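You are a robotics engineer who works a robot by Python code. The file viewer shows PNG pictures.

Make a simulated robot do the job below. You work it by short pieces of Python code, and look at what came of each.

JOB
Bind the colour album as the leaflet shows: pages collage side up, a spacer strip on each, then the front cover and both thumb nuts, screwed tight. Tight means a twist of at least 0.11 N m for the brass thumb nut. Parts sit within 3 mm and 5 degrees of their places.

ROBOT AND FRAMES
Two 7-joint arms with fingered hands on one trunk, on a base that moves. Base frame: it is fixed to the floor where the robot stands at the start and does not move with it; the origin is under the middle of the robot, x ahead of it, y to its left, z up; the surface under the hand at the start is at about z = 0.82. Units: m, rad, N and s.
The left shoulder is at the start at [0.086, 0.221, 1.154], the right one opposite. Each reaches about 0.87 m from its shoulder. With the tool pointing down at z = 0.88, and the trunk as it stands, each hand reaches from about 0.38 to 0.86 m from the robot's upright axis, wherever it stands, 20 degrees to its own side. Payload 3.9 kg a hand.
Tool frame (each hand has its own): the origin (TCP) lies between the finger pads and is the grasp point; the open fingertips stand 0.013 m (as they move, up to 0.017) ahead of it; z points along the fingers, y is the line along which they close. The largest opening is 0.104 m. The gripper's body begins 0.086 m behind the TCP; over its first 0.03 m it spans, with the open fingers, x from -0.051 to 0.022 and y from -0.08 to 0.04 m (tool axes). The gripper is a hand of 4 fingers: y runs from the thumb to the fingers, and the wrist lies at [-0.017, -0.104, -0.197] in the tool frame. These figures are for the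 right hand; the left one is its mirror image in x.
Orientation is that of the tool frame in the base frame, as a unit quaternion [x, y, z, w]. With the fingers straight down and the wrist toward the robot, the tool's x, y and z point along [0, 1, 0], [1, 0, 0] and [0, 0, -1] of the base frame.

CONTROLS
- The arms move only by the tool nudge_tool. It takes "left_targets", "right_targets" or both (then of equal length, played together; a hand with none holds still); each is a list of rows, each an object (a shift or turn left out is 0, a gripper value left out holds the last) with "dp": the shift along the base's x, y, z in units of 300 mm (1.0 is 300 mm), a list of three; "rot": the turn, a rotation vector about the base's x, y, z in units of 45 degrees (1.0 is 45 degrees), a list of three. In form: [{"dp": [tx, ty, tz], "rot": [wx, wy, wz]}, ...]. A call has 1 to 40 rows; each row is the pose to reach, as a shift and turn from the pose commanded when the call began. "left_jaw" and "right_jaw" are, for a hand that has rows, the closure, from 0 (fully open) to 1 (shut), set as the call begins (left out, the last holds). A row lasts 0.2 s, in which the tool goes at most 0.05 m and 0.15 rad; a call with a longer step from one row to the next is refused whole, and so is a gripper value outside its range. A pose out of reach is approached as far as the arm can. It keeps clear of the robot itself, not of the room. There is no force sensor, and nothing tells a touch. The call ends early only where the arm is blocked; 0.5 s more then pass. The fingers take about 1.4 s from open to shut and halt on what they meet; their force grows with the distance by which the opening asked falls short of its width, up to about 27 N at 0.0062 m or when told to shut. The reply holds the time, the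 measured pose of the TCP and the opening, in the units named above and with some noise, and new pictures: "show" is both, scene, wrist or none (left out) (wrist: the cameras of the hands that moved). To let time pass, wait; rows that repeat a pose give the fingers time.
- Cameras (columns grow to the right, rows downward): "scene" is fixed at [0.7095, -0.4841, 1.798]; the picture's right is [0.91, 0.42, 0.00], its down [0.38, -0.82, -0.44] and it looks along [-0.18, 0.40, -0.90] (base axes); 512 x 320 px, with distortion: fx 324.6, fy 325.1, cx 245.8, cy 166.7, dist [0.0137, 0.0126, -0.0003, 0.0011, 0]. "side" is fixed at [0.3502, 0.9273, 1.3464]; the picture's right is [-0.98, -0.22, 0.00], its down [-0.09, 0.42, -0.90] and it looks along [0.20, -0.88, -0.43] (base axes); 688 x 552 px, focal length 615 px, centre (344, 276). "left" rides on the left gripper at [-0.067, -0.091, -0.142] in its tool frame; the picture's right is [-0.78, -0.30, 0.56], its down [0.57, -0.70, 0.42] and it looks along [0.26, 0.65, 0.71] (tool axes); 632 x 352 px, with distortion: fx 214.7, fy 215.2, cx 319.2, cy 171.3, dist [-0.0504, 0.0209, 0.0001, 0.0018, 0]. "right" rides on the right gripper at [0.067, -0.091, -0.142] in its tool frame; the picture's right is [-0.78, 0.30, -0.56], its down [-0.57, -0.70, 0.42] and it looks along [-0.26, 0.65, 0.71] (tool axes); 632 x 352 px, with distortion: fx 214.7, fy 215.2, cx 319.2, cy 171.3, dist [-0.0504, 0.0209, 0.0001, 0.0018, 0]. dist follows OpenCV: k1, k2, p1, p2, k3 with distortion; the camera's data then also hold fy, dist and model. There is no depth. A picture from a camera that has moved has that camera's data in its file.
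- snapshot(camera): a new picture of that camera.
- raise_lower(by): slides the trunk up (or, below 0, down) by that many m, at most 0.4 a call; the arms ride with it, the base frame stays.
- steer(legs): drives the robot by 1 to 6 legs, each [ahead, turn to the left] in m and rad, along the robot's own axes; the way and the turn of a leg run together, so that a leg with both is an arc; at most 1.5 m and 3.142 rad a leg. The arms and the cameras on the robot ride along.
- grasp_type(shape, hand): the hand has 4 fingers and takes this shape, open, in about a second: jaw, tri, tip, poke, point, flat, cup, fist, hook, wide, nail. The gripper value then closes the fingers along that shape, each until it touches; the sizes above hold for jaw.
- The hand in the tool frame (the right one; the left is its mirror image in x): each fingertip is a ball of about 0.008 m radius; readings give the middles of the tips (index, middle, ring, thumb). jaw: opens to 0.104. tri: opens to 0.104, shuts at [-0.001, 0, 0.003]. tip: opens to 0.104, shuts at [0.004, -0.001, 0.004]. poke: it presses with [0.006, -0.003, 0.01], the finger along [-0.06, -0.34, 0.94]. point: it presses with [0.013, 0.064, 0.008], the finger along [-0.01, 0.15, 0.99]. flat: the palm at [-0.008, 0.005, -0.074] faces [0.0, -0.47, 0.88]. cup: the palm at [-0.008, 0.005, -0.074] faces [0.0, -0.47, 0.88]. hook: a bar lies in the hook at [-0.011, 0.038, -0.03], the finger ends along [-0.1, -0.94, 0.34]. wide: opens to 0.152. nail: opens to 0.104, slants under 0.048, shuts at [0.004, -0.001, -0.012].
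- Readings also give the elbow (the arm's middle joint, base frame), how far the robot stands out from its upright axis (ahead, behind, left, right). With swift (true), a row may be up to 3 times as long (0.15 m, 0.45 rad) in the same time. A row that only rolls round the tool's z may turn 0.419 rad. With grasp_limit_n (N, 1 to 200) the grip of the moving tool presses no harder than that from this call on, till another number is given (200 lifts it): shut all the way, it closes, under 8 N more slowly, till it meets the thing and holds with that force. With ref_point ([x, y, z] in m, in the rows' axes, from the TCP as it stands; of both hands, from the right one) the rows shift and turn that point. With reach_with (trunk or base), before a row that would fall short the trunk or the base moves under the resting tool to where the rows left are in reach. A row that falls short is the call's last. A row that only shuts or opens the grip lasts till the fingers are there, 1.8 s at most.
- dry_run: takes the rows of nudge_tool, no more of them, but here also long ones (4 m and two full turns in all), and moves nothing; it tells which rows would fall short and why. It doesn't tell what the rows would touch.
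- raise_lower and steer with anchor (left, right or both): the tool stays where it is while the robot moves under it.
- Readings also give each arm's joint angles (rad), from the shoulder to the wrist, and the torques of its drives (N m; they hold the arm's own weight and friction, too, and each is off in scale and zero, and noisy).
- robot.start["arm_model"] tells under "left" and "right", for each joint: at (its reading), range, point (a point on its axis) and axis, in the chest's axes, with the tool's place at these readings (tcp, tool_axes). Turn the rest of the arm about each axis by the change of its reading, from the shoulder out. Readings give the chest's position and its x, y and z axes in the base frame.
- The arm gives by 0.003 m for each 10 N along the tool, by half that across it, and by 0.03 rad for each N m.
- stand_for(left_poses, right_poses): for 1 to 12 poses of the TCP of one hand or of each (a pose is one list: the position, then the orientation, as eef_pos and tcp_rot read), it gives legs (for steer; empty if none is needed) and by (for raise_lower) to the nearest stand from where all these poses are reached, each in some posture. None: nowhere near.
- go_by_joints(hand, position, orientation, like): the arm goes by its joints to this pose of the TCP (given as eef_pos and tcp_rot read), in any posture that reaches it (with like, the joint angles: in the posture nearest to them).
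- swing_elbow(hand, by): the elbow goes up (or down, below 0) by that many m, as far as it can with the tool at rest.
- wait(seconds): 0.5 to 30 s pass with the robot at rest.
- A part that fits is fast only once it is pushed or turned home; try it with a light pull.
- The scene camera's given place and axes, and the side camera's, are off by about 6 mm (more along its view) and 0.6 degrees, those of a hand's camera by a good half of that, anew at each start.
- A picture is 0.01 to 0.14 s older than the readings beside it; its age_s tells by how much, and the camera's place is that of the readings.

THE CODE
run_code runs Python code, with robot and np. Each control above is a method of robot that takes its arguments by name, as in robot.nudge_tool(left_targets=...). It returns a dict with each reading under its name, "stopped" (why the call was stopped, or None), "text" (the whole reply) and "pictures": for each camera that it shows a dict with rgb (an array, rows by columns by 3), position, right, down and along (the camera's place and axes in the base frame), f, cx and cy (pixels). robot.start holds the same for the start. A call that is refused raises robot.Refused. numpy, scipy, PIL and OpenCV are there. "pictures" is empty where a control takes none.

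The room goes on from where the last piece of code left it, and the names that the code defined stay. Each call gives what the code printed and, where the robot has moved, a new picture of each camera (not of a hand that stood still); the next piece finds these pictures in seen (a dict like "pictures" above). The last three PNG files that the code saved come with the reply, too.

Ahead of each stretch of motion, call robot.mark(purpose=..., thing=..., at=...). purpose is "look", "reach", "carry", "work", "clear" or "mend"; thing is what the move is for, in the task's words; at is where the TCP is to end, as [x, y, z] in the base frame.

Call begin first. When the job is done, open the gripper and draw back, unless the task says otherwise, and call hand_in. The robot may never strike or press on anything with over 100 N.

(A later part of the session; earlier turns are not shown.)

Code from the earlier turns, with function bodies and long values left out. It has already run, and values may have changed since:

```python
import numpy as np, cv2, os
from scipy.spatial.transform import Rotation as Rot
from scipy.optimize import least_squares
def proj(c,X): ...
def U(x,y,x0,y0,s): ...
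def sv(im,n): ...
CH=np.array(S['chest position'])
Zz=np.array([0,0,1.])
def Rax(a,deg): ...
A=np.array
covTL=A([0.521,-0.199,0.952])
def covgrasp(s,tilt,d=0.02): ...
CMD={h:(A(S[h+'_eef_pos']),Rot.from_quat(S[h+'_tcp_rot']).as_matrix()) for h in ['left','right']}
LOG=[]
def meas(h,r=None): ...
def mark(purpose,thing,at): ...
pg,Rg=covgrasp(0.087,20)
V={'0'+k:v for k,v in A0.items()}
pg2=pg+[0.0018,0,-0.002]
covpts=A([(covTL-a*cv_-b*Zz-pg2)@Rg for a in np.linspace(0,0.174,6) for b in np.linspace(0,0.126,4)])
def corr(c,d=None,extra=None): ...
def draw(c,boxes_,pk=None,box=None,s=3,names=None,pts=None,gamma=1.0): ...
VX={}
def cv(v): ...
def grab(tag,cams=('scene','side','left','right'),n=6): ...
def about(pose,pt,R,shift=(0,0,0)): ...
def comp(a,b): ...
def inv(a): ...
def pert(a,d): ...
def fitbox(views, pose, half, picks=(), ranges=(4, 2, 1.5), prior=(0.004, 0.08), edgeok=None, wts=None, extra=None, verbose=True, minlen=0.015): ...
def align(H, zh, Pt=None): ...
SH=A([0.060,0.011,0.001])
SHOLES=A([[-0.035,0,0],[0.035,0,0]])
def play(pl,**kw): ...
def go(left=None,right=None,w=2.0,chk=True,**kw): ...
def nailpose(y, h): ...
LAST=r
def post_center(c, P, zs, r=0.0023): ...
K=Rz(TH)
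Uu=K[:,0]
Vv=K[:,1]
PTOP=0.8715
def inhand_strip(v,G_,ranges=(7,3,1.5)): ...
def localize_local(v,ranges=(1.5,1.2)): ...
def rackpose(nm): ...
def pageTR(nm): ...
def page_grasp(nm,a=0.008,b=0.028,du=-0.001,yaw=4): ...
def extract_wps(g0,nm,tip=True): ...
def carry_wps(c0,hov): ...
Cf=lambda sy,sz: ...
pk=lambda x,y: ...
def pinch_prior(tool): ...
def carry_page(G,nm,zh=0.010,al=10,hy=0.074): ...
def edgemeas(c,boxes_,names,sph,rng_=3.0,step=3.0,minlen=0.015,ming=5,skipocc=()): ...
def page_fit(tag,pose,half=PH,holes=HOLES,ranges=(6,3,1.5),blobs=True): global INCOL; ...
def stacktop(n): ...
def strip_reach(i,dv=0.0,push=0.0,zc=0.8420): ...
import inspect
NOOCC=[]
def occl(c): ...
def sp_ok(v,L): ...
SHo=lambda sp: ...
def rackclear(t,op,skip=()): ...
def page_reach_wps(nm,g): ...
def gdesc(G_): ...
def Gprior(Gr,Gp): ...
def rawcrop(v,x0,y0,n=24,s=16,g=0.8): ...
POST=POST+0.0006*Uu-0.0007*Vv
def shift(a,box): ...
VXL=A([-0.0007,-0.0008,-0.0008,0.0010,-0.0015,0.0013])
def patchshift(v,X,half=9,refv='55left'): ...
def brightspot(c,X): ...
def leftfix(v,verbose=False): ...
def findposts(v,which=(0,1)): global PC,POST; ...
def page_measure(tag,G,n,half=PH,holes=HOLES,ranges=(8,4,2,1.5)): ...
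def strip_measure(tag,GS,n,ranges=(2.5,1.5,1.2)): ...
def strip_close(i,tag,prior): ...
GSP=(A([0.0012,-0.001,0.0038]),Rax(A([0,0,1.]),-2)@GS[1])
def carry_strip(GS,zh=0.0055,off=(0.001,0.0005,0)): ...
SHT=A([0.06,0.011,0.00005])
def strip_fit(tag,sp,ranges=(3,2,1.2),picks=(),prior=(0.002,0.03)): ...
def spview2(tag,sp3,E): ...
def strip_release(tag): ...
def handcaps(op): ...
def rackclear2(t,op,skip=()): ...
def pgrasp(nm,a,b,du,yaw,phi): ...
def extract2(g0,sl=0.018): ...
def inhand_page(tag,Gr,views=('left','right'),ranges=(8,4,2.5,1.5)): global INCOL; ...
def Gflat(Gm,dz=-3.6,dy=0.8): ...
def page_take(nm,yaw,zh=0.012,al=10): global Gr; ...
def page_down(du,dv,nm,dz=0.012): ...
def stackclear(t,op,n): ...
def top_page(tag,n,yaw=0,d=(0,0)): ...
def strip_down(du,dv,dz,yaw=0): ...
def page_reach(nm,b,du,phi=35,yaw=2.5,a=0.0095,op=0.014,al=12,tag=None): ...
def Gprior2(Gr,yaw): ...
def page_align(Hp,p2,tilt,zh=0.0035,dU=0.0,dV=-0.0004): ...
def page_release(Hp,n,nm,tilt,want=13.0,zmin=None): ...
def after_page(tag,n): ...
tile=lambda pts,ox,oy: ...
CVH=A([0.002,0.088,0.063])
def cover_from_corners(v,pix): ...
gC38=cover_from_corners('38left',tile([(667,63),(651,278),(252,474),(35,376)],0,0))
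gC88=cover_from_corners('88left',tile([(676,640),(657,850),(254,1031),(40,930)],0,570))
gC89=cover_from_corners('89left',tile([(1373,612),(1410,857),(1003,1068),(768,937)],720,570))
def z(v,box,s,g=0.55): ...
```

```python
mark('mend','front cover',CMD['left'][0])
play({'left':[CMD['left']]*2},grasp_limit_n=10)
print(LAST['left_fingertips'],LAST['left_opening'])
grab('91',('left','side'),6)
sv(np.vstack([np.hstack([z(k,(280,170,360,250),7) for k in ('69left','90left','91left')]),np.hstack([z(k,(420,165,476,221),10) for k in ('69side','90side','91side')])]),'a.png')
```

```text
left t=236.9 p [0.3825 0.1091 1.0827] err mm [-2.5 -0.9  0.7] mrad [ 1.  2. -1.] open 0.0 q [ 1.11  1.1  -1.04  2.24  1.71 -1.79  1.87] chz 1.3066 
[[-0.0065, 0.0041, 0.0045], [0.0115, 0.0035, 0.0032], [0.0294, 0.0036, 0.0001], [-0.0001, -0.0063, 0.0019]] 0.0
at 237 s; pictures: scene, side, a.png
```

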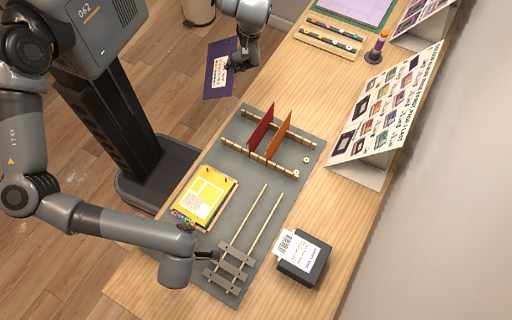

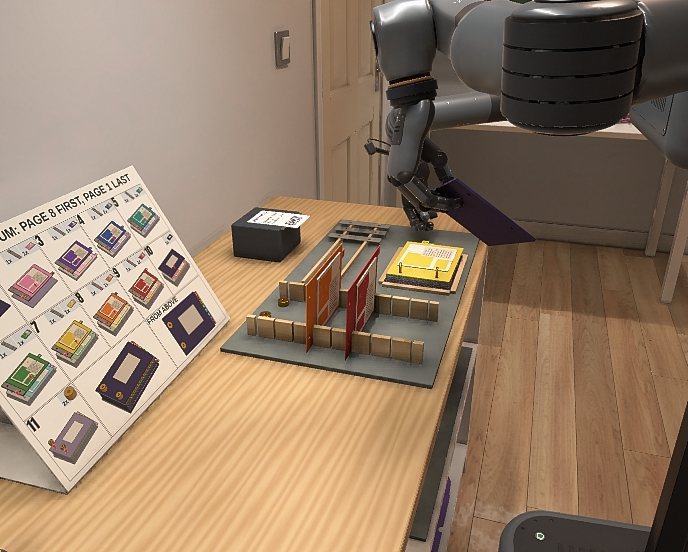

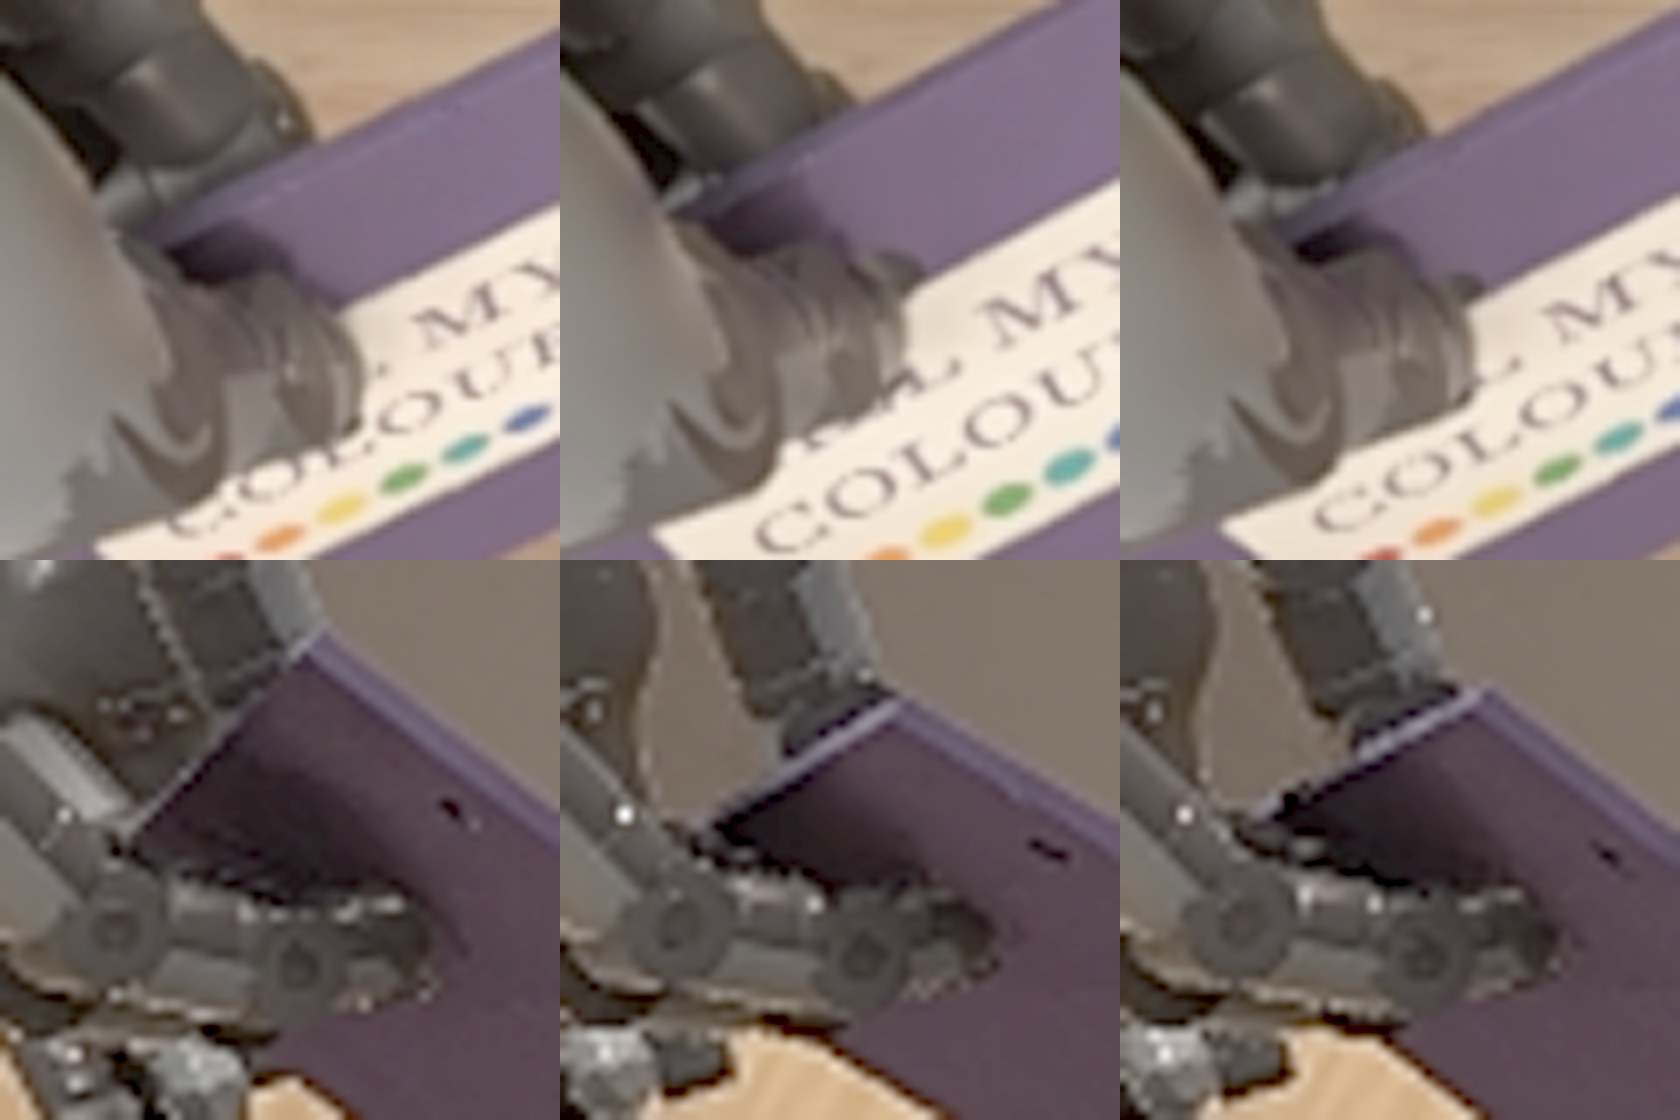

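```python
for k in ('9left','10left','37right','38left','39left','48left','49left','54left','65left','68left','76left','78left','86left','88left'):
    if k in V: r=V[k]['rd']; print(k,r['t'],(A(r['right_fingertips'])[:,1]*1e3).round(1),r['right_opening'])
for r in LOG[-40:]:
    print(r['t'],(A(r['left_fingertips'])[:,1]*1e3).round(1),r['right_opening'],r['chest position'][2],r['left_eef_pos'])
```

```text
9left 24.1 [ 7.1  7.6  0.9 -5.7] 0.0
10left 25.4 [ 7.1  7.6  0.9 -5.7] 0.0
37right 94.2 [ 7.1  7.  -4.9 -4.8] 0.0007
38left 98.3 [ 7.1  6.4 -4.7 -5.5] 0.0011
39left 100.0 [ 7.1  6.4 -4.7 -5.5] 0.001
48left 125.6 [ 6.6  6.2 -3.  -4.8] 0.0
49left 129.7 [ 6.8  5.4 -3.  -4.8] 0.0
54left 133.7 [ 6.4  5.4 -3.  -4.8] 0.0
65left 162.1 [ 6.9  6.3 -4.5 -5.7] 0.0004
68left 168.7 [ 6.9  6.3 -4.5 -5.7] 0.0002
76left 197.3 [ 5.1  5.2 -3.8 -7.2] 0.0001
78left 199.8 [ 5.1  6.1 -3.8 -7.2] 0.0001
86left 229.4 [ 6.   5.4 -3.9 -6.1] 0.0
88left 231.6 [ 6.   5.4 -3.9 -6.1] 0.0
151.9 [ 6.5  6.2  4.6 -8.9] 0.0346 1.3078 [0.3819, 0.1104, 1.0825]
153.6 [ 6.5  6.2  6.3 -8.8] 0.0346 1.3078 [0.3819, 0.1104, 1.0825]
158.9 [ 6.5  6.2  6.3 -8.8] 0.0082 1.3079 [0.3818, 0.1104, 1.0826]
160.0 [ 6.5  6.2  6.3 -8.8] 0.002 1.3079 [0.382, 0.1107, 1.0824]
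162.1 [ 6.5  6.2  6.3 -8.8] 0.0004 1.3079 [0.3819, 0.1104, 1.0825]
166.2 [ 6.5  6.2  4.8 -8.8] 0.0002 1.3079 [0.382, 0.1104, 1.0825]
167.2 [ 6.5  6.2  4.8 -8.8] 0.0002 1.3079 [0.382, 0.1103, 1.0825]
168.7 [ 6.5  6.2  4.8 -8.8] 0.0002 1.3079 [0.382, 0.1103, 1.0825]
169.8 [ 6.5  6.2  4.8 -8.8] 0.0002 1.3079 [0.3819, 0.1103, 1.0825]
171.0 [ 6.5  6.2  4.8 -8.8] 0.0099 1.3079 [0.3819, 0.1103, 1.0825]
172.7 [ 6.5  6.2  5.5 -8.8] 0.0124 1.3079 [0.3819, 0.1104, 1.0825]
178.4 [ 6.5  6.2  5.5 -8.8] 0.0283 1.3054 [0.3816, 0.1105, 1.0826]
179.3 [ 6.5  6.2  5.5 -8.8] 0.0163 1.3057 [0.3827, 0.1096, 1.0828]
182.2 [ 6.5  6.2  5.5 -8.8] 0.016 1.3074 [0.3824, 0.1092, 1.0828]
183.1 [ 6.5  6.2  5.5 -8.8] 0.016 1.3074 [0.3825, 0.1092, 1.0827]
183.9 [ 6.5  6.2  5.5 -8.8] 0.016 1.3074 [0.3825, 0.1092, 1.0827]
185.9 [ 6.5  6.2  5.5 -8.8] 0.0345 1.3074 [0.3825, 0.1092, 1.0827]
190.8 [ 6.5  6.2  5.1 -9.5] 0.0131 1.3074 [0.3825, 0.1091, 1.0827]
192.1 [ 6.5  6.2  5.1 -9.5] 0.0001 1.3074 [0.3826, 0.1093, 1.0827]
197.3 [ 6.5  6.2  5.1 -9.5] 0.0001 1.3074 [0.3826, 0.1092, 1.0827]
198.3 [ 6.5  6.2  5.1 -9.5] 0.0001 1.3074 [0.3826, 0.1091, 1.0827]
199.8 [ 6.5  6.2  5.1 -9.5] 0.0001 1.3074 [0.3826, 0.1092, 1.0827]
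201.2 [ 6.5  6.2  5.1 -9.5] 0.0001 1.3074 [0.3825, 0.1091, 1.0827]
202.5 [ 6.5  6.2  5.1 -9.5] 0.013 1.3074 [0.3825, 0.1092, 1.0827]
204.1 [ 3.1  4.4  5.1 -6.2] 0.0136 1.3074 [0.3825, 0.1092, 1.0826]
209.9 [ 3.1  4.4  4.2 -5.6] 0.0264 1.3074 [0.3824, 0.1091, 1.0828]
211.1 [ 3.1  4.4  4.7 -5.6] 0.0179 1.3074 [0.3824, 0.1091, 1.0828]
214.2 [ 4.4  4.4  4.7 -5.6] 0.0173 1.3075 [0.3825, 0.1092, 1.0827]
215.0 [ 4.   4.4  4.7 -5.4] 0.0173 1.3075 [0.3826, 0.1093, 1.0827]
216.0 [ 4.   4.4  4.7 -5.4] 0.0173 1.3075 [0.3825, 0.1093, 1.0827]
217.8 [ 4.   5.3  5.3 -5.4] 0.0337 1.3075 [0.3825, 0.1092, 1.0827]
222.6 [ 4.   4.8  6.4 -5.4] 0.0124 1.3065 [0.3824, 0.1091, 1.0827]
224.1 [ 4.   5.6  6.4 -5.4] 0.0 1.3066 [0.3825, 0.1093, 1.0827]
229.4 [ 4.   5.6  6.4 -5.4] 0.0 1.3066 [0.3825, 0.1091, 1.0827]
230.2 [ 4.   5.6  6.4 -5.4] 0.0 1.3066 [0.3825, 0.1091, 1.0827]
231.6 [ 4.   5.6  6.4 -5.4] 0.0 1.3066 [0.3826, 0.1092, 1.0827]
232.7 [ 4.2  5.6  6.4 -5.4] 0.0 1.3066 [0.3826, 0.1092, 1.0827]
234.2 [ 5.4  4.9  4.5 -3.2] 0.012 1.3066 [0.3825, 0.1091, 1.0827]
236.0 [ 5.4  3.5  3.6 -3.9] 0.0121 1.3066 [0.3825, 0.1092, 1.0827]
236.9 [ 4.1  3.5  3.6 -6.3] 0.0121 1.3066 [0.3825, 0.1091, 1.0827]
at 237 s; pictures: none, as the robot has not moved
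```

```python
strip_reach(5,dv=0.001,push=0.0,zc=0.8423)
```

```text
right t=242.6 p [ 0.6058 -0.3198  0.8409] err mm [-0.9  0.2 -1.4] mrad [ 0.  4. -5.] open 0.0286 q [ 0.72  0.64 -0.47  0.79  1.52 -1.36 -1.59] chz 1.3066 
[[0.009, 0.0219, 0.0041], [-0.0111, 0.0221, 0.0041], [-0.0301, -0.0068, -0.0544], [0.0005, -0.022, 0.0021]] [[ -8.2571  23.1063  -0.6397]
 [ 11.8436  23.1692  -0.7201]
 [ -0.0487 -20.8503   1.3349]]
at 243 s; pictures: scene, right, side
```

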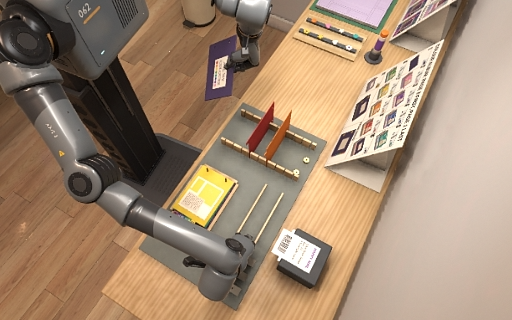

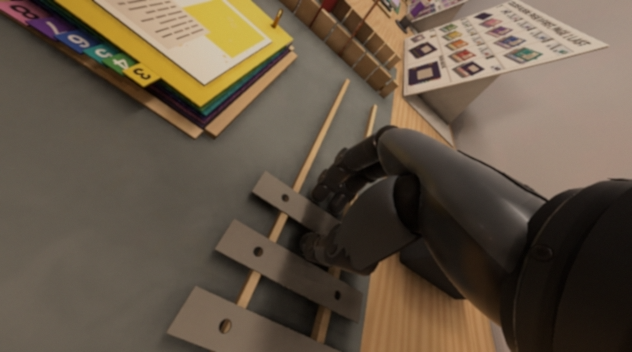

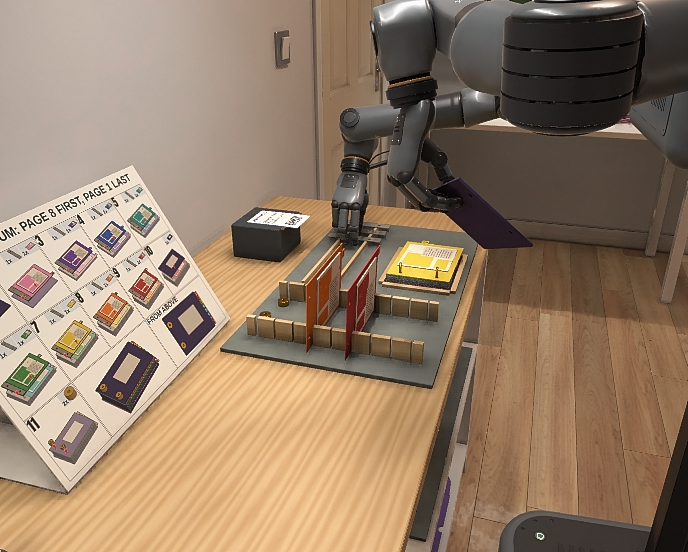

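```python
def cover_track(tag,g0,show=False):
    v=tag+'left'
    if v not in V: grab(tag,('left',),3)
    if v not in VX: VX[v]=VXL.copy()
    tool=V[v]['tool']; NOOCC[:]=['left']
    def ok(vv,L):
        return ~((L[:,2]>0.9)&(L[:,1]>-0.35))&~((L[:,1]>0.9)&(L[:,2]>0.7))
    try: pose,E=fitbox([v],comp(tool,g0),CVH,(),ranges=(14,8,4,2),prior=(0.01,0.2),edgeok=ok,verbose=False)
    finally: NOOCC[:]=[]
    g=comp(inv(tool),pose); T=(A(V[v]['rd']['left_fingertips'])-g[0])@g[1]
    print(v,V[v]['rd']['t'],'rot from first',np.degrees(Rot.from_matrix(gC38[1].T@g[1]).as_rotvec()).round(1),'tips (x,y,depth)',(np.c_[T[:,0],T[:,1],CVH[2]-T[:,2]]*1e3).round(1).tolist())
    if show: sv(draw(cv(v),{'c':(*pose,CVH)},E[v],box=(170,120,450,330),s=3),'c.png')
    return g
gC=cover_track('89',gC89); gC=cover_track('91',gC); gC=cover_track('92',gC,True)
```

```text
89left 236.0 rot from first [-4.2  7.7 -0.9] tips (x,y,depth) [[2.3, -9.6, 25.7], [1.9, 8.5, 30.3], [3.1, 26.5, 31.8], [-6.5, -1.9, 27.2]]
91left 236.9 rot from first [-4.7  0.6 -1.7] tips (x,y,depth) [[1.2, -10.3, 27.6], [1.2, 7.4, 30.8], [1.9, 25.5, 32.3], [-9.0, -3.2, 27.0]]
92left 242.6 rot from first [-6.  -3.7 -1.5] tips (x,y,depth) [[1.5, -10.4, 27.4], [1.3, 7.4, 30.2], [1.9, 25.5, 31.4], [-8.8, -2.8, 26.6]]
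at 243 s; pictures: c.png
```

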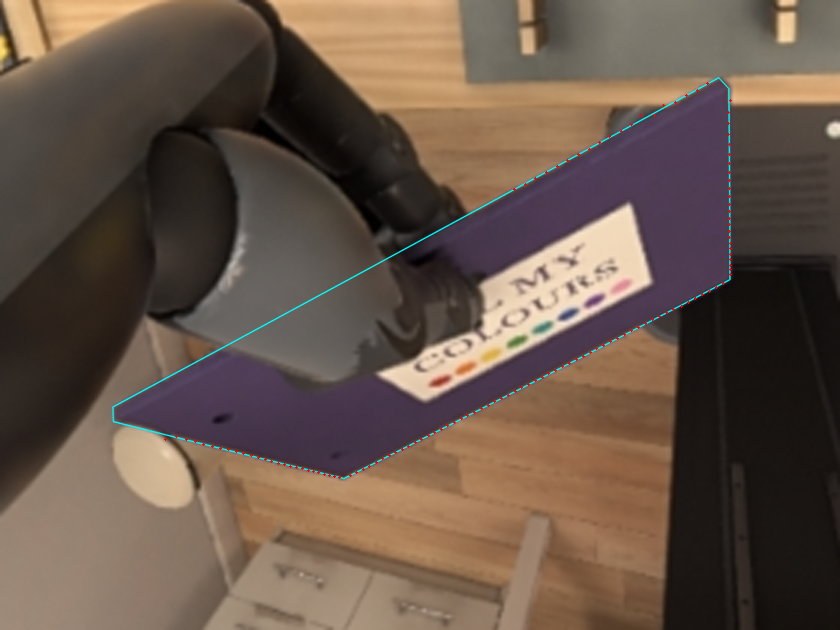

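```python
GS=strip_close(5,'93',(GSP[0],Rax(A([0,0,1.]),-1.5)@GSP[1])); gC=cover_track('93',gC)
```

```text
right t=244.0 p [ 0.6057 -0.32    0.8408] err mm [-1.   0.  -1.5] mrad [-2.  4. -5.] open 0.0208 q [ 0.72  0.64 -0.47  0.79  1.52 -1.36 -1.59] chz 1.3066 
[[0.0091, 0.0191, 0.0041], [-0.0112, 0.0183, 0.0048], [-0.0297, -0.0067, -0.0585], [-0.0002, -0.0172, 0.0034]]
{'93right': (40, 0.32)} []
in hand [-0.8769  0.2241  3.6606] yaw 6.3
93left 244.0 rot from first [-6.  -3.7 -1.5] tips (x,y,depth) [[1.5, -10.4, 27.4], [1.3, 7.5, 30.3], [1.9, 25.6, 31.4], [-8.8, -2.7, 26.6]]
at 244 s; pictures: scene, right, side, a.png
```

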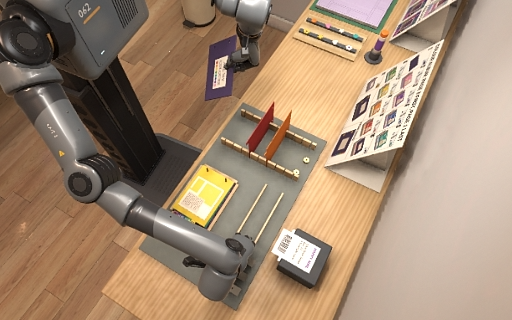

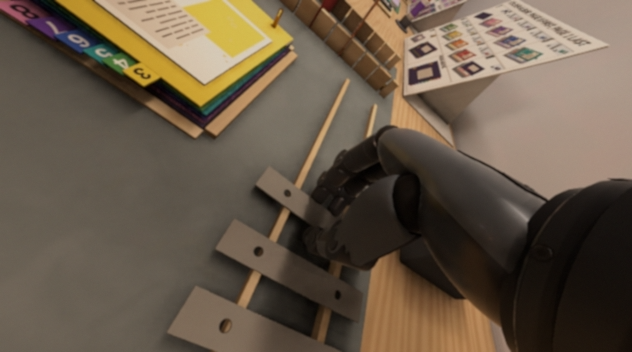

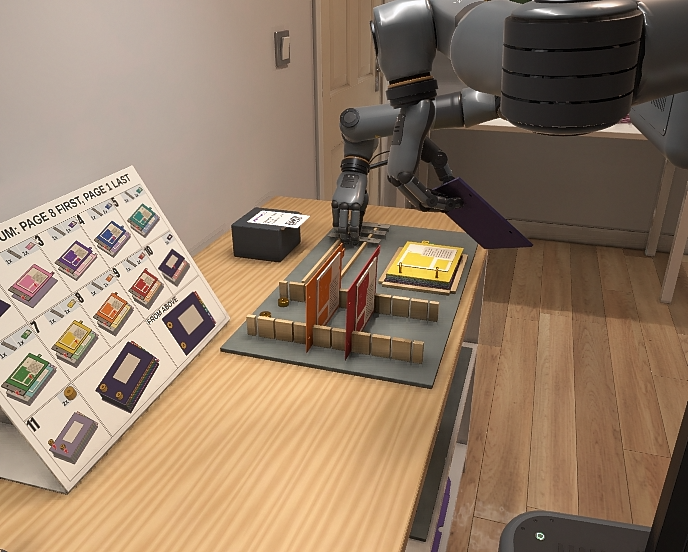

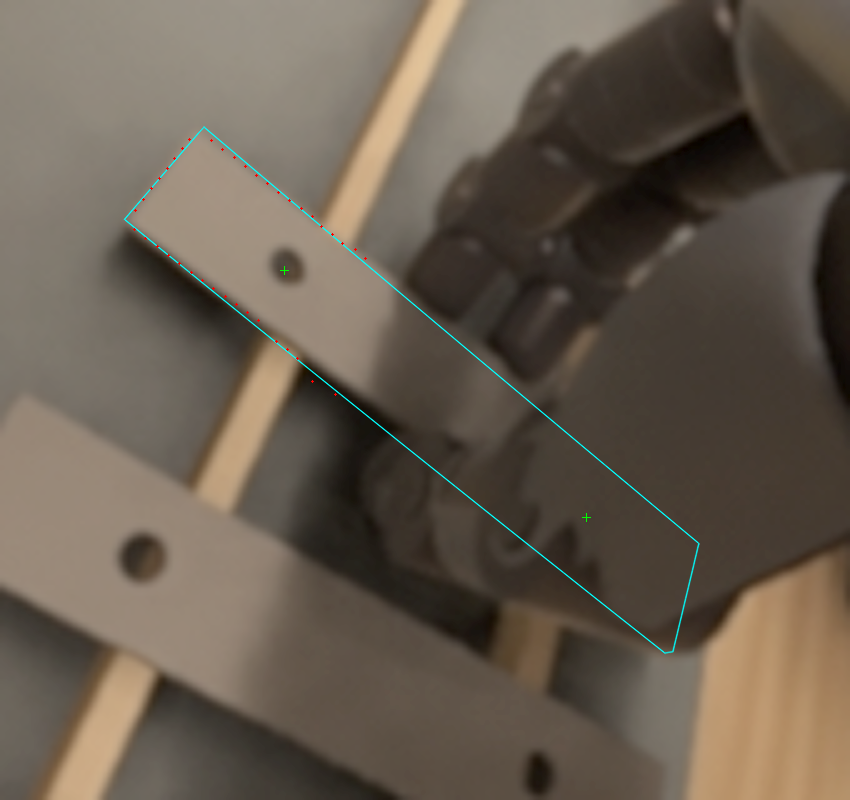

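```python
def inhand_strip(v,G_,ranges=(7,3,1.5)):
    tool=V[v]['tool']; VX.pop(v,None); T=A(V[v]['rd']['right_fingertips']); yc=(T[:2,1].mean()+T[3,1])/2+0.0003
    top=(G_[0]*[1,0,1]+[0,yc,-0.001],G_[1])
    def ex(q):
        g=comp(inv(tool),q); return [(g[0][2]-0.0028)/0.0004,g[1][2,0]/0.01,(g[1][2,1]-0.0)/0.015,(g[0][1]-yc)/0.002]
    t3,E=fitbox([v],comp(tool,top),SHT,(),ranges=ranges,extra=ex,prior=(0.01,0.1))
    sp=(t3[0]-0.001*t3[1][:,2],t3[1]); g=comp(inv(tool),sp); print('in hand',g[0]*1e3,'yaw',np.degrees(np.arctan2(-g[1][1,0],-g[1][0,0])).round(2)); return g,sp,E
GS,sp,E=inhand_strip('93right',(GSP[0],Rax(A([0,0,1.]),-1.5)@GSP[1]))
sv(draw(cv('93right'),{'obj':(*sp,SH)},E['93right'],box=(230,140,400,300),s=5,pts=sp[0]+SHOLES@sp[1].T,gamma=0.7),'b.png')
carry_strip(GS,zh=0.006,off=(0.0007,0.0005,0))
sp2,E=strip_measure('94',GS,5,ranges=(4,2.5,1.5,1.2))
sv(spview2('94',sp2,E),'a.png'); gC=cover_track('94',gC)
```

```text
{'93right': (46, 0.07)} []
in hand [-0.9537  2.2686  3.7555] yaw 3.02
right t=247.2 p [ 0.4423 -0.1319  0.8805] err mm [-1.2 -0.6 -0.8] mrad [ 4.  2. -9.] open 0.0208 q [ 0.21  0.8  -0.58  1.98  1.26 -1.18 -0.85] chz 1.3066 
by readings ([[-0.48, -0.28, 5.16], [-0.46, 0.05, 5.35]], array([ 0.2,  0.2, -0.5]))
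{'94left': (45, 0.12), '94right': (46, 0.11), '94side': (28, 0.15)} []
([[0.11, -1.01, 6.05], [0.16, 0.28, 5.21]], array([-0.5, -0.7, -1.3]))
94left 247.2 rot from first [-11.   -9.5   4.5] tips (x,y,depth) [[3.4, -4.1, 22.8], [4.8, 13.9, 24.2], [7.1, 31.9, 24.0], [-5.9, 4.5, 20.3]]
at 247 s; pictures: scene, right, side, b.png, a.png
```

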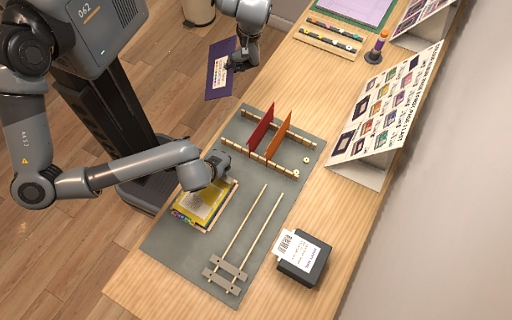

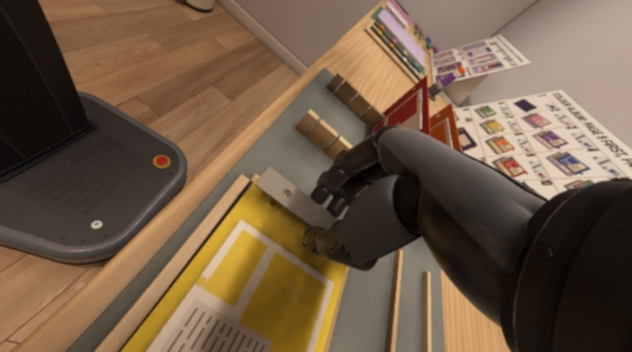

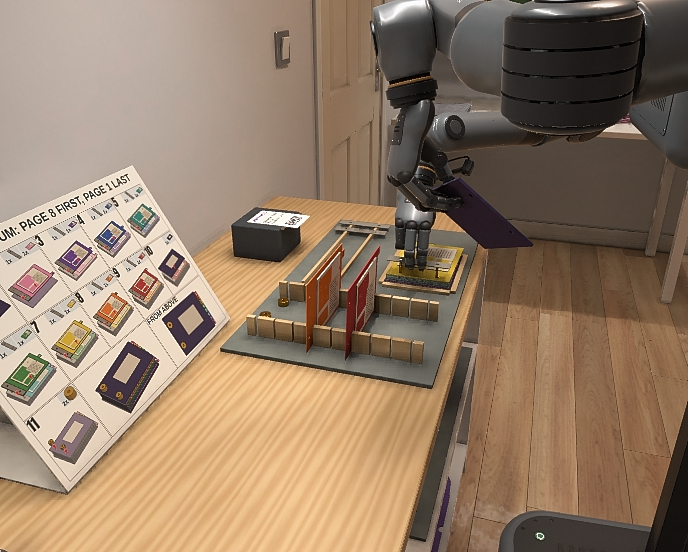

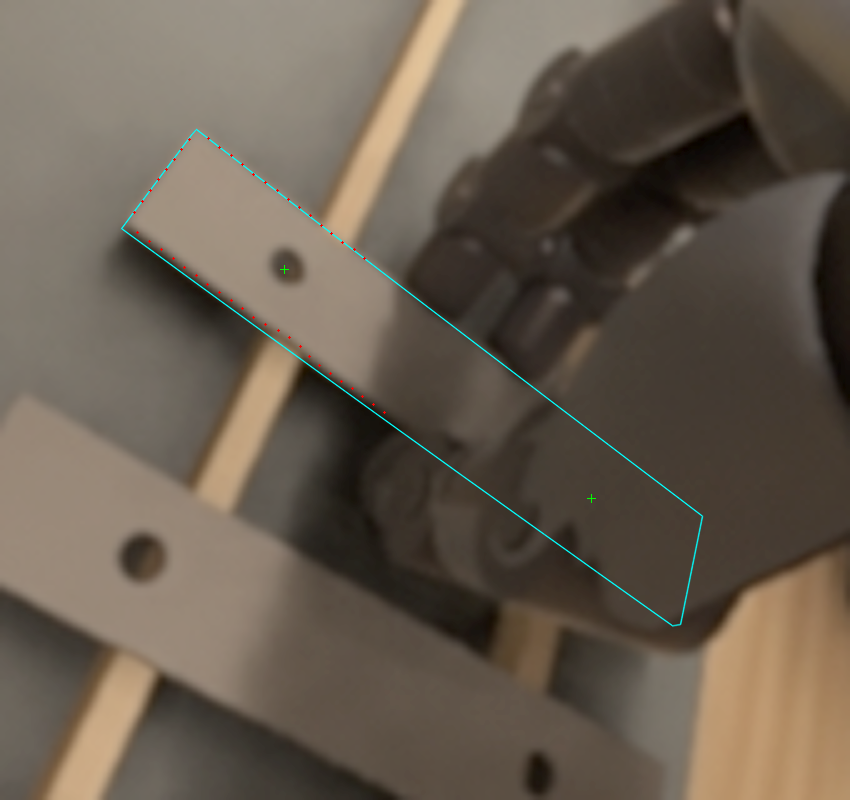

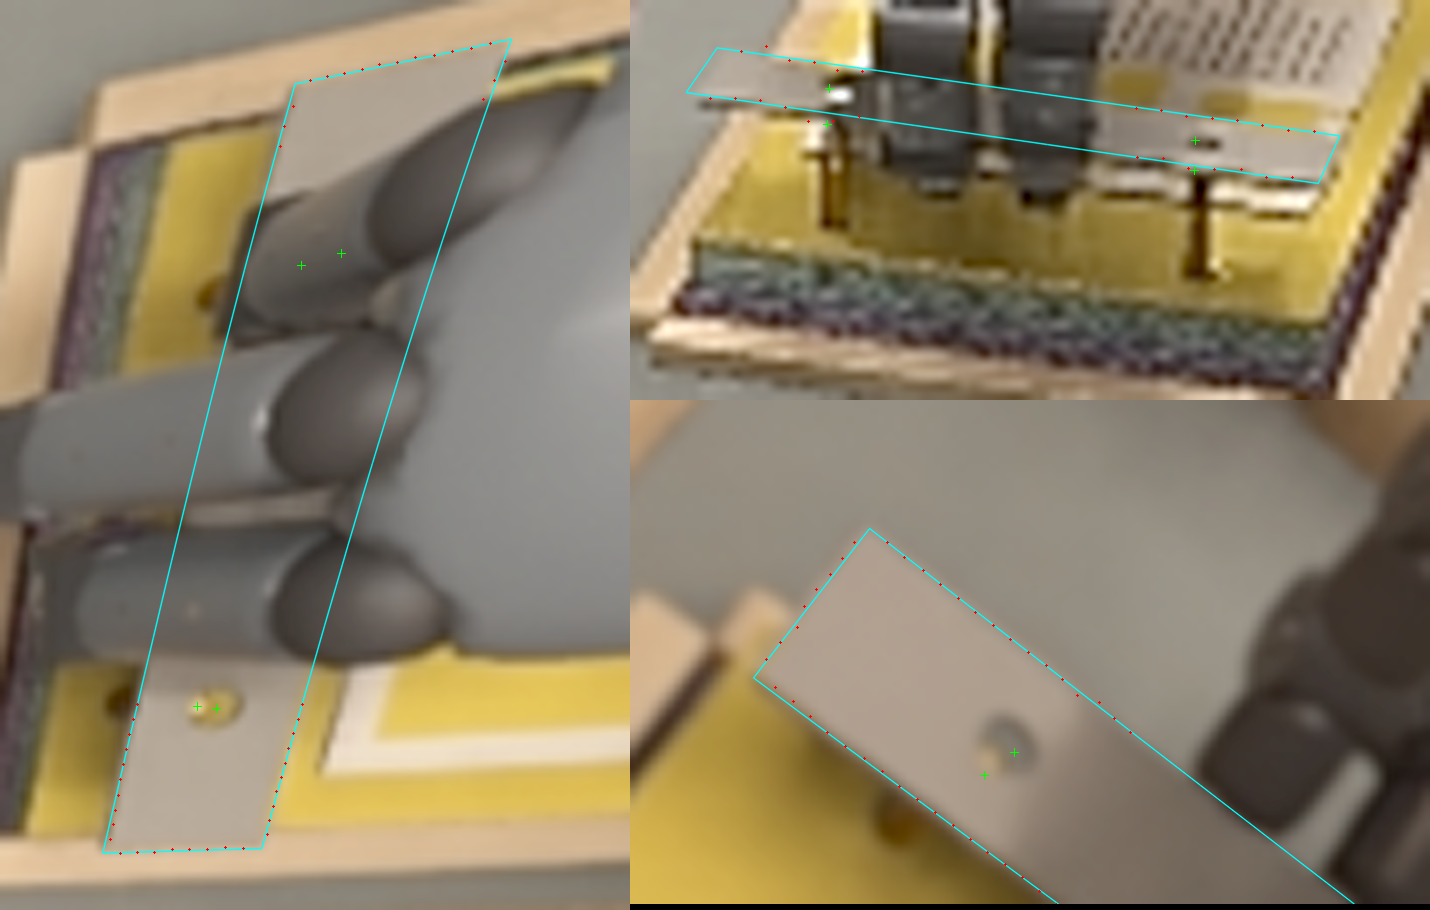

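```python
gC=cover_track('93',gC89); gC=cover_track('93',gC); gC93=gC
def cover_track(tag,g0,show=False,ranges=(5,3,2)):
    v=tag+'left'
    if v not in V: grab(tag,('left',),3)
    old=VX.get(v); VX[v]=VXL.copy()
    tool=V[v]['tool']; NOOCC[:]=['left']
    ok=lambda vv,L: ~((L[:,2]>0.9)&(L[:,1]>-0.35))&~((L[:,1]>0.9)&(L[:,2]>0.7))
    try: pose,E=fitbox([v],comp(tool,g0),CVH,(),ranges=ranges,prior=(0.005,0.1),edgeok=ok,verbose=False)
    finally: NOOCC[:]=[]
    g=comp(inv(tool),pose); T=(A(V[v]['rd']['left_fingertips'])-g[0])@g[1]
    print(v,V[v]['rd']['t'],'rot from first',np.degrees(Rot.from_matrix(gC38[1].T@g[1]).as_rotvec()).round(1),'tips (x,y,depth)',(np.c_[T[:,0],T[:,1],CVH[2]-T[:,2]]*1e3).round(1).tolist())
    if show: sv(draw(cv(v),{'c':(*pose,CVH)},E[v],box=(170,120,450,330),s=3),'c.png')
    if old is not None: VX[v]=old
    return g
gC=cover_track('94',gC93,True)
```

```text
93left 244.0 rot from first [-0.7  4.   2. ] tips (x,y,depth) [[-1.1, -5.0, 20.0], [0.3, 12.5, 24.4], [2.3, 30.3, 27.0], [-10.9, 3.3, 21.3]]
93left 244.0 rot from first [-6.  -3.7 -1.4] tips (x,y,depth) [[1.5, -10.3, 27.4], [1.3, 7.5, 30.2], [1.8, 25.6, 31.4], [-8.9, -2.7, 26.6]]
94left 247.2 rot from first [-5.9 -3.4 -1.5] tips (x,y,depth) [[1.7, -10.3, 27.6], [1.5, 7.6, 30.5], [2.1, 25.7, 31.6], [-8.6, -2.6, 26.9]]
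at 247 s; pictures: c.png
```

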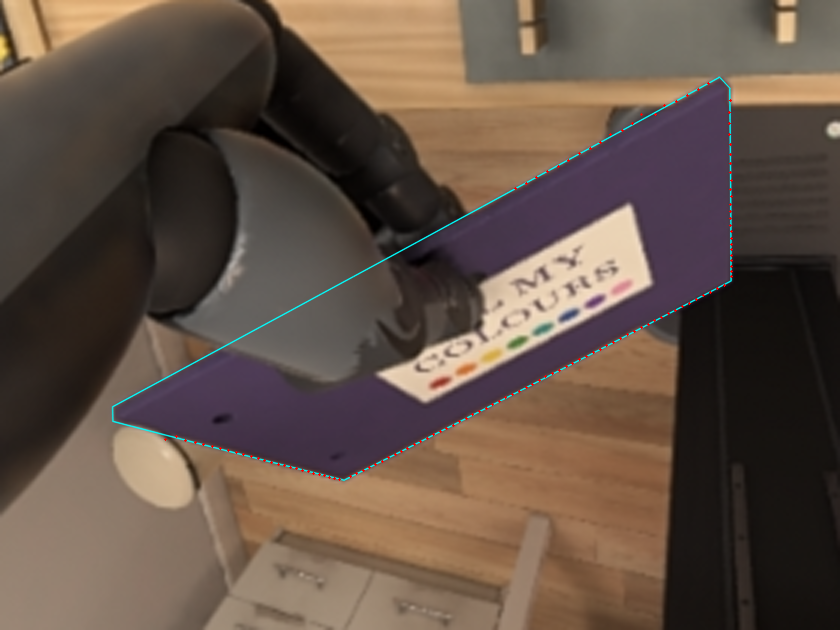

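```python
GS=comp(inv(meas('right')),sp2); H=SHo(sp2); H[0]+=0.0002*Vv
t1=align(H,PTOP+0.0024,POST+0.0002*Vv+0.0002*Uu)
mark('carry','spacer strip 6',t1[0])
go(right=[(*t1,0.004)],w=1)
sp2,E=strip_measure('95',GS,5)
sv(spview2('95',sp2,E),'a.png')
```

```text
right t=247.9 p [ 0.4439 -0.1302  0.8752] err mm [ 0.2  0.7 -2.8] mrad [-1. -1. -5.] open 0.0208 q [ 0.22  0.8  -0.6   1.96  1.26 -1.18 -0.87] chz 1.3066 
by readings ([[1.5, 1.55, 0.46], [1.52, 1.43, 0.16]], array([-0.8, -0.2, -0.2]))
{'95left': (41, 0.09), '95right': (46, 0.09), '95side': (27, 0.31)} []
([[0.48, -0.03, 1.43], [0.51, -0.03, 1.61]], array([-0.8,  0.1, -0.3]))
at 248 s; pictures: scene, right, side, a.png
```

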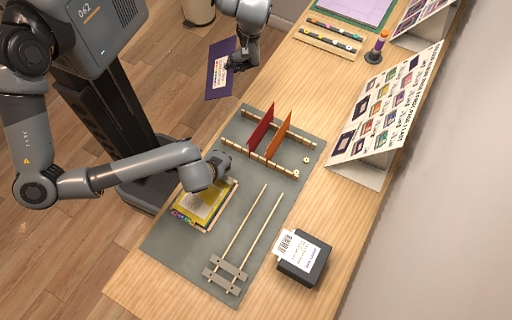

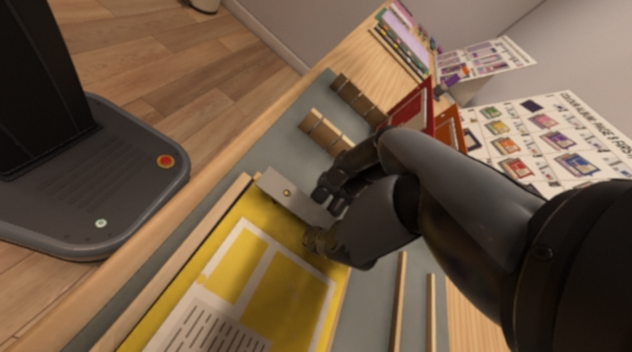

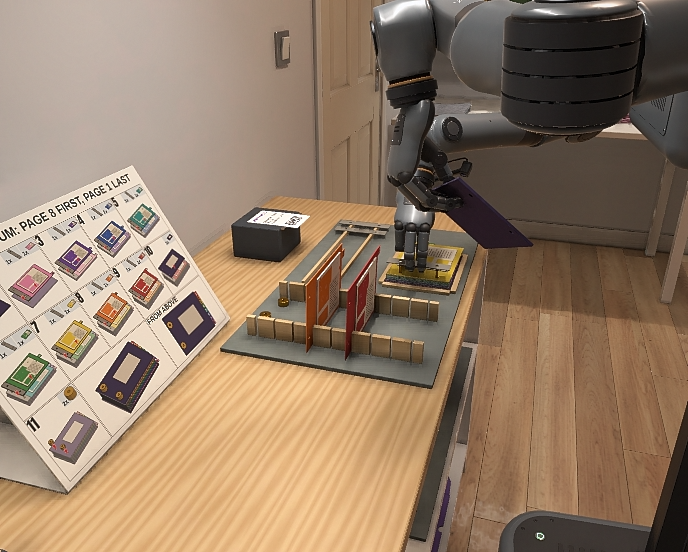

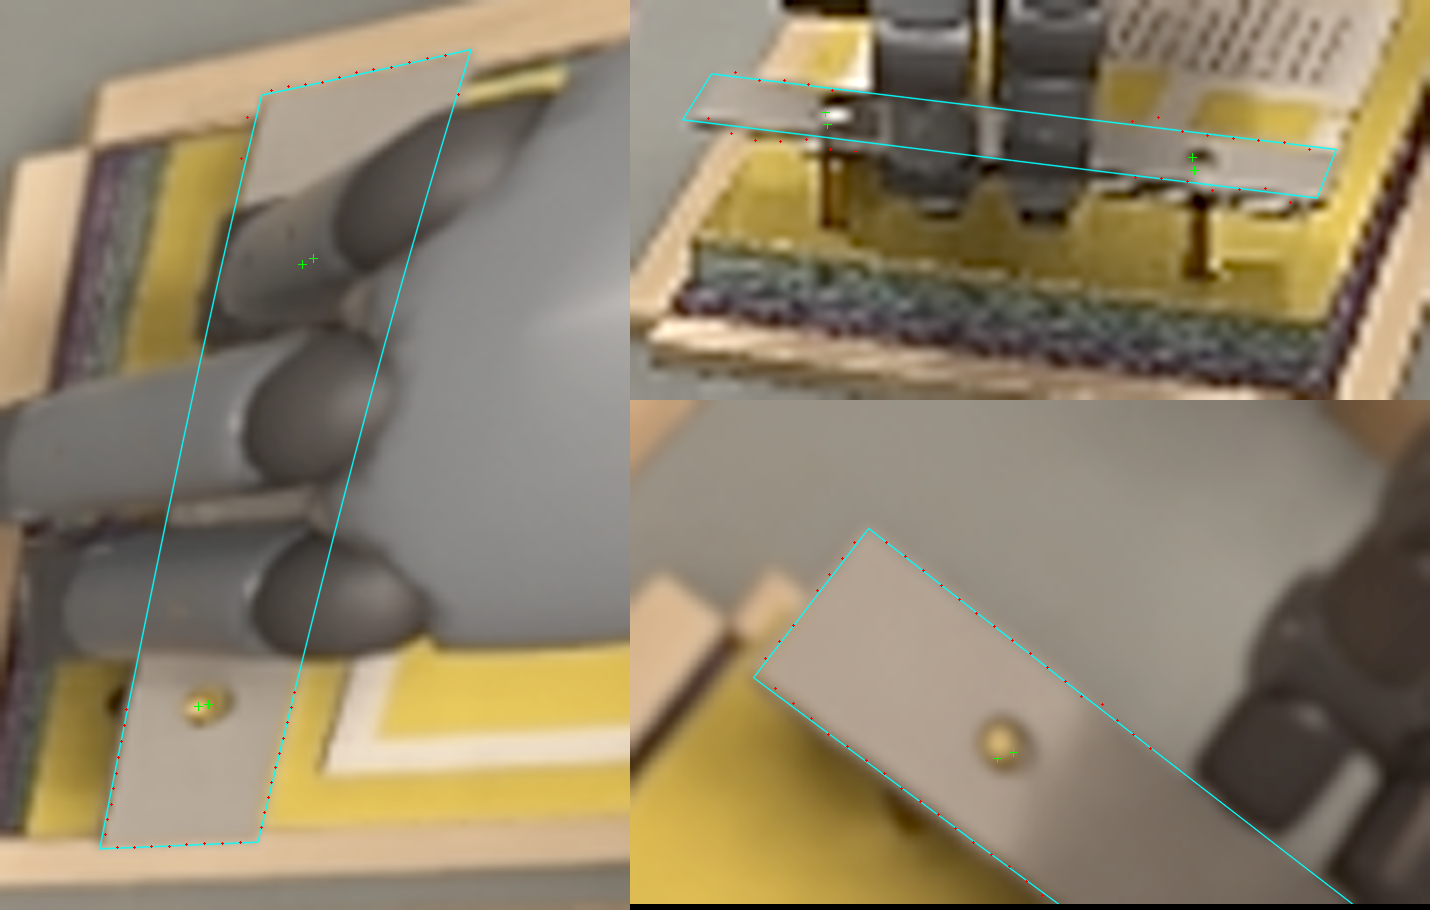

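```python
GS=comp(inv(meas('right')),sp2)
strip_down(-0.0004,0.0,0.0042)
sp2,E=strip_measure('96',GS,5)
sv(spview2('96',sp2,E),'a.png')
```

```text
right t=248.7 p [ 0.4447 -0.1313  0.8724] err mm [ 1.4 -0.5 -1.4] mrad [-1. -3. -5.] open 0.0209 q [ 0.22  0.79 -0.6   1.95  1.26 -1.18 -0.88] chz 1.3066 
by readings ([[1.39, -1.05, -1.3], [1.41, -1.06, -1.26]], array([-0.8,  0. , -0.3]))
{'96left': (42, 0.07), '96right': (46, 0.09), '96side': (26, 0.11)} []
([[0.1, -0.8, 0.56], [0.29, -0.44, -4.24]], array([-1.2, -3.9, -0.6]))
at 249 s; pictures: scene, right, side, a.png
```

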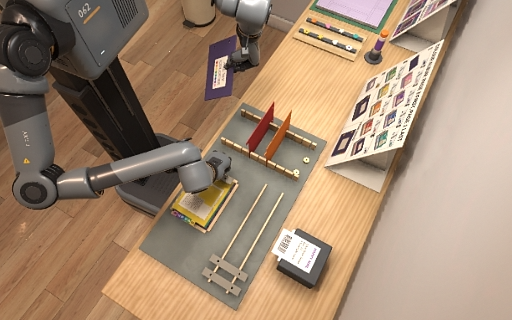

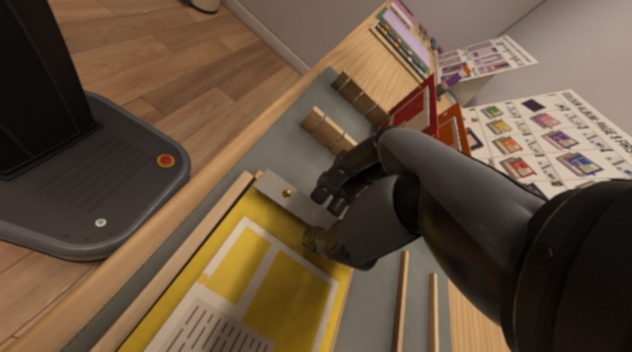

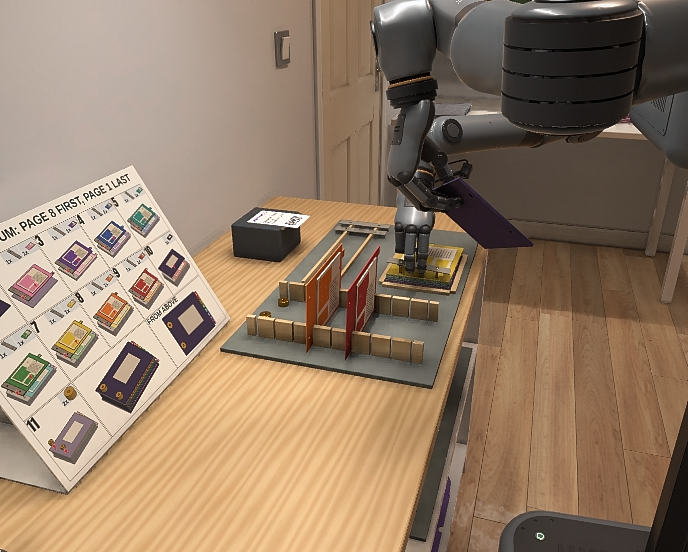

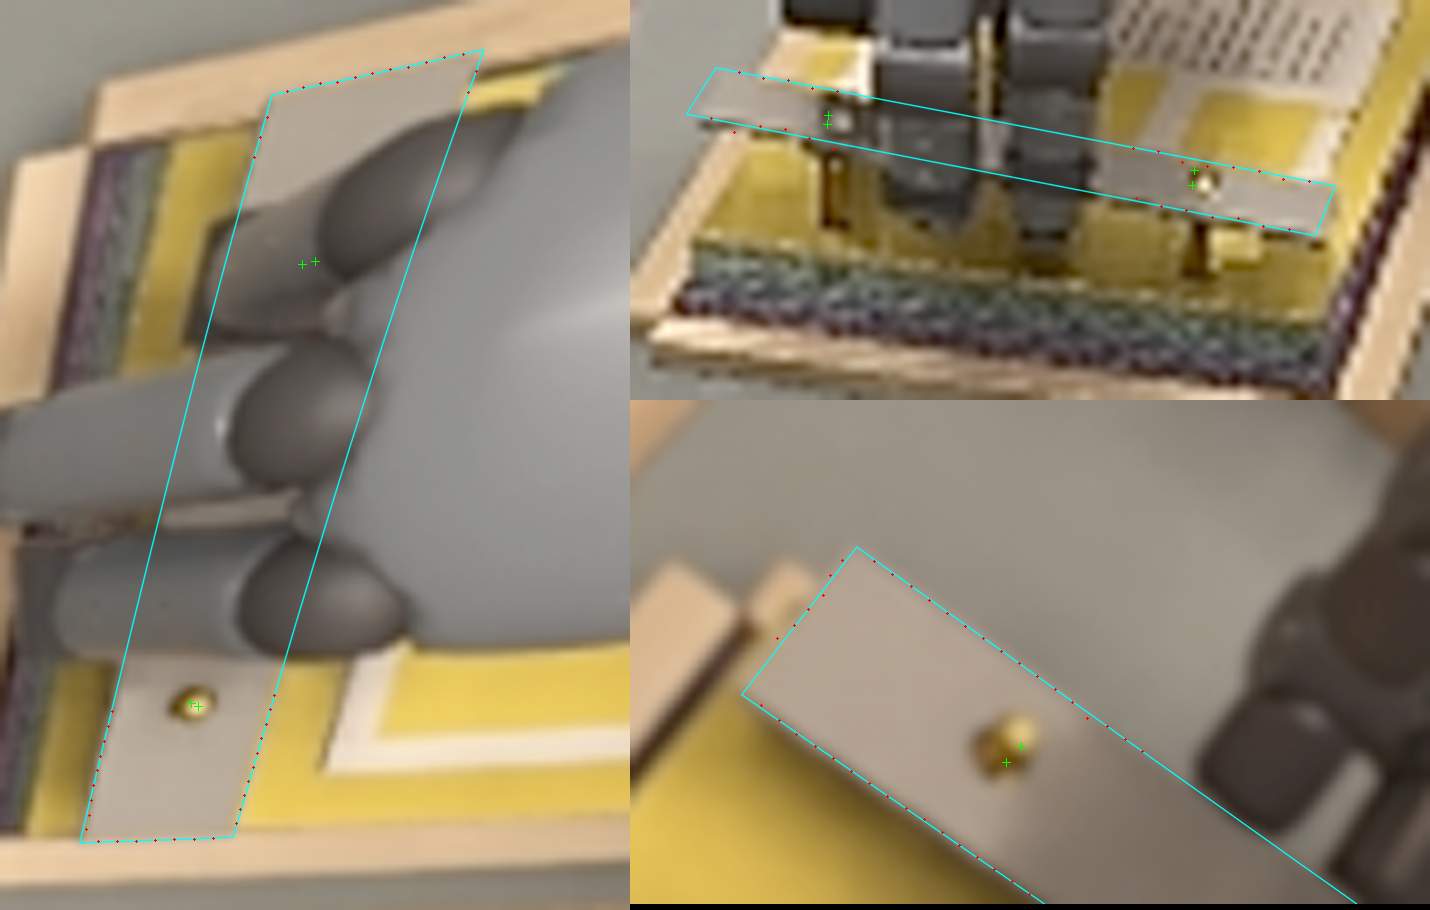

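```python
GS=comp(inv(meas('right')),sp2); H=SHo(sp2); c0=CMD['right']
t1=about(c0,H[1],Rax(Zz,0.4),0.0004*Vv+0.0003*Uu)
t2=about(t1,H[1],Rax(Vv,3.2))
print(((about((H[0],np.eye(3)),H[1],Rax(Vv,3.2))[0]-H[0])@K*1e3))
mark('carry','spacer strip 6',t2[0])
go(right=[(*t1,0.001,0.02),(*t2,0.002,0.02)],w=1)
sp2,E=strip_measure('97',GS,5)
sv(spview2('97',sp2,E),'a.png')
```

```text
[ 0.1594  0.     -3.9056]
right t=249.9 p [ 0.4438 -0.1298  0.8712] err mm [-0.1  0.5 -0.7] mrad [-2. -3. -4.] open 0.0209 q [ 0.26  0.78 -0.6   1.9   1.32 -1.22 -0.89] chz 1.3066 
by readings ([[-1.02, 0.89, -2.55], [-0.98, 0.68, -3.43]], array([-1.2, -0.7, -0.1]))
{'97left': (40, 0.1), '97right': (47, 0.08), '97side': (27, 0.18)} []
([[0.28, -0.42, -5.55], [0.36, -0.38, -2.73]], array([-0.6,  2.3, -0.3]))
at 250 s; pictures: scene, right, side, a.png
```

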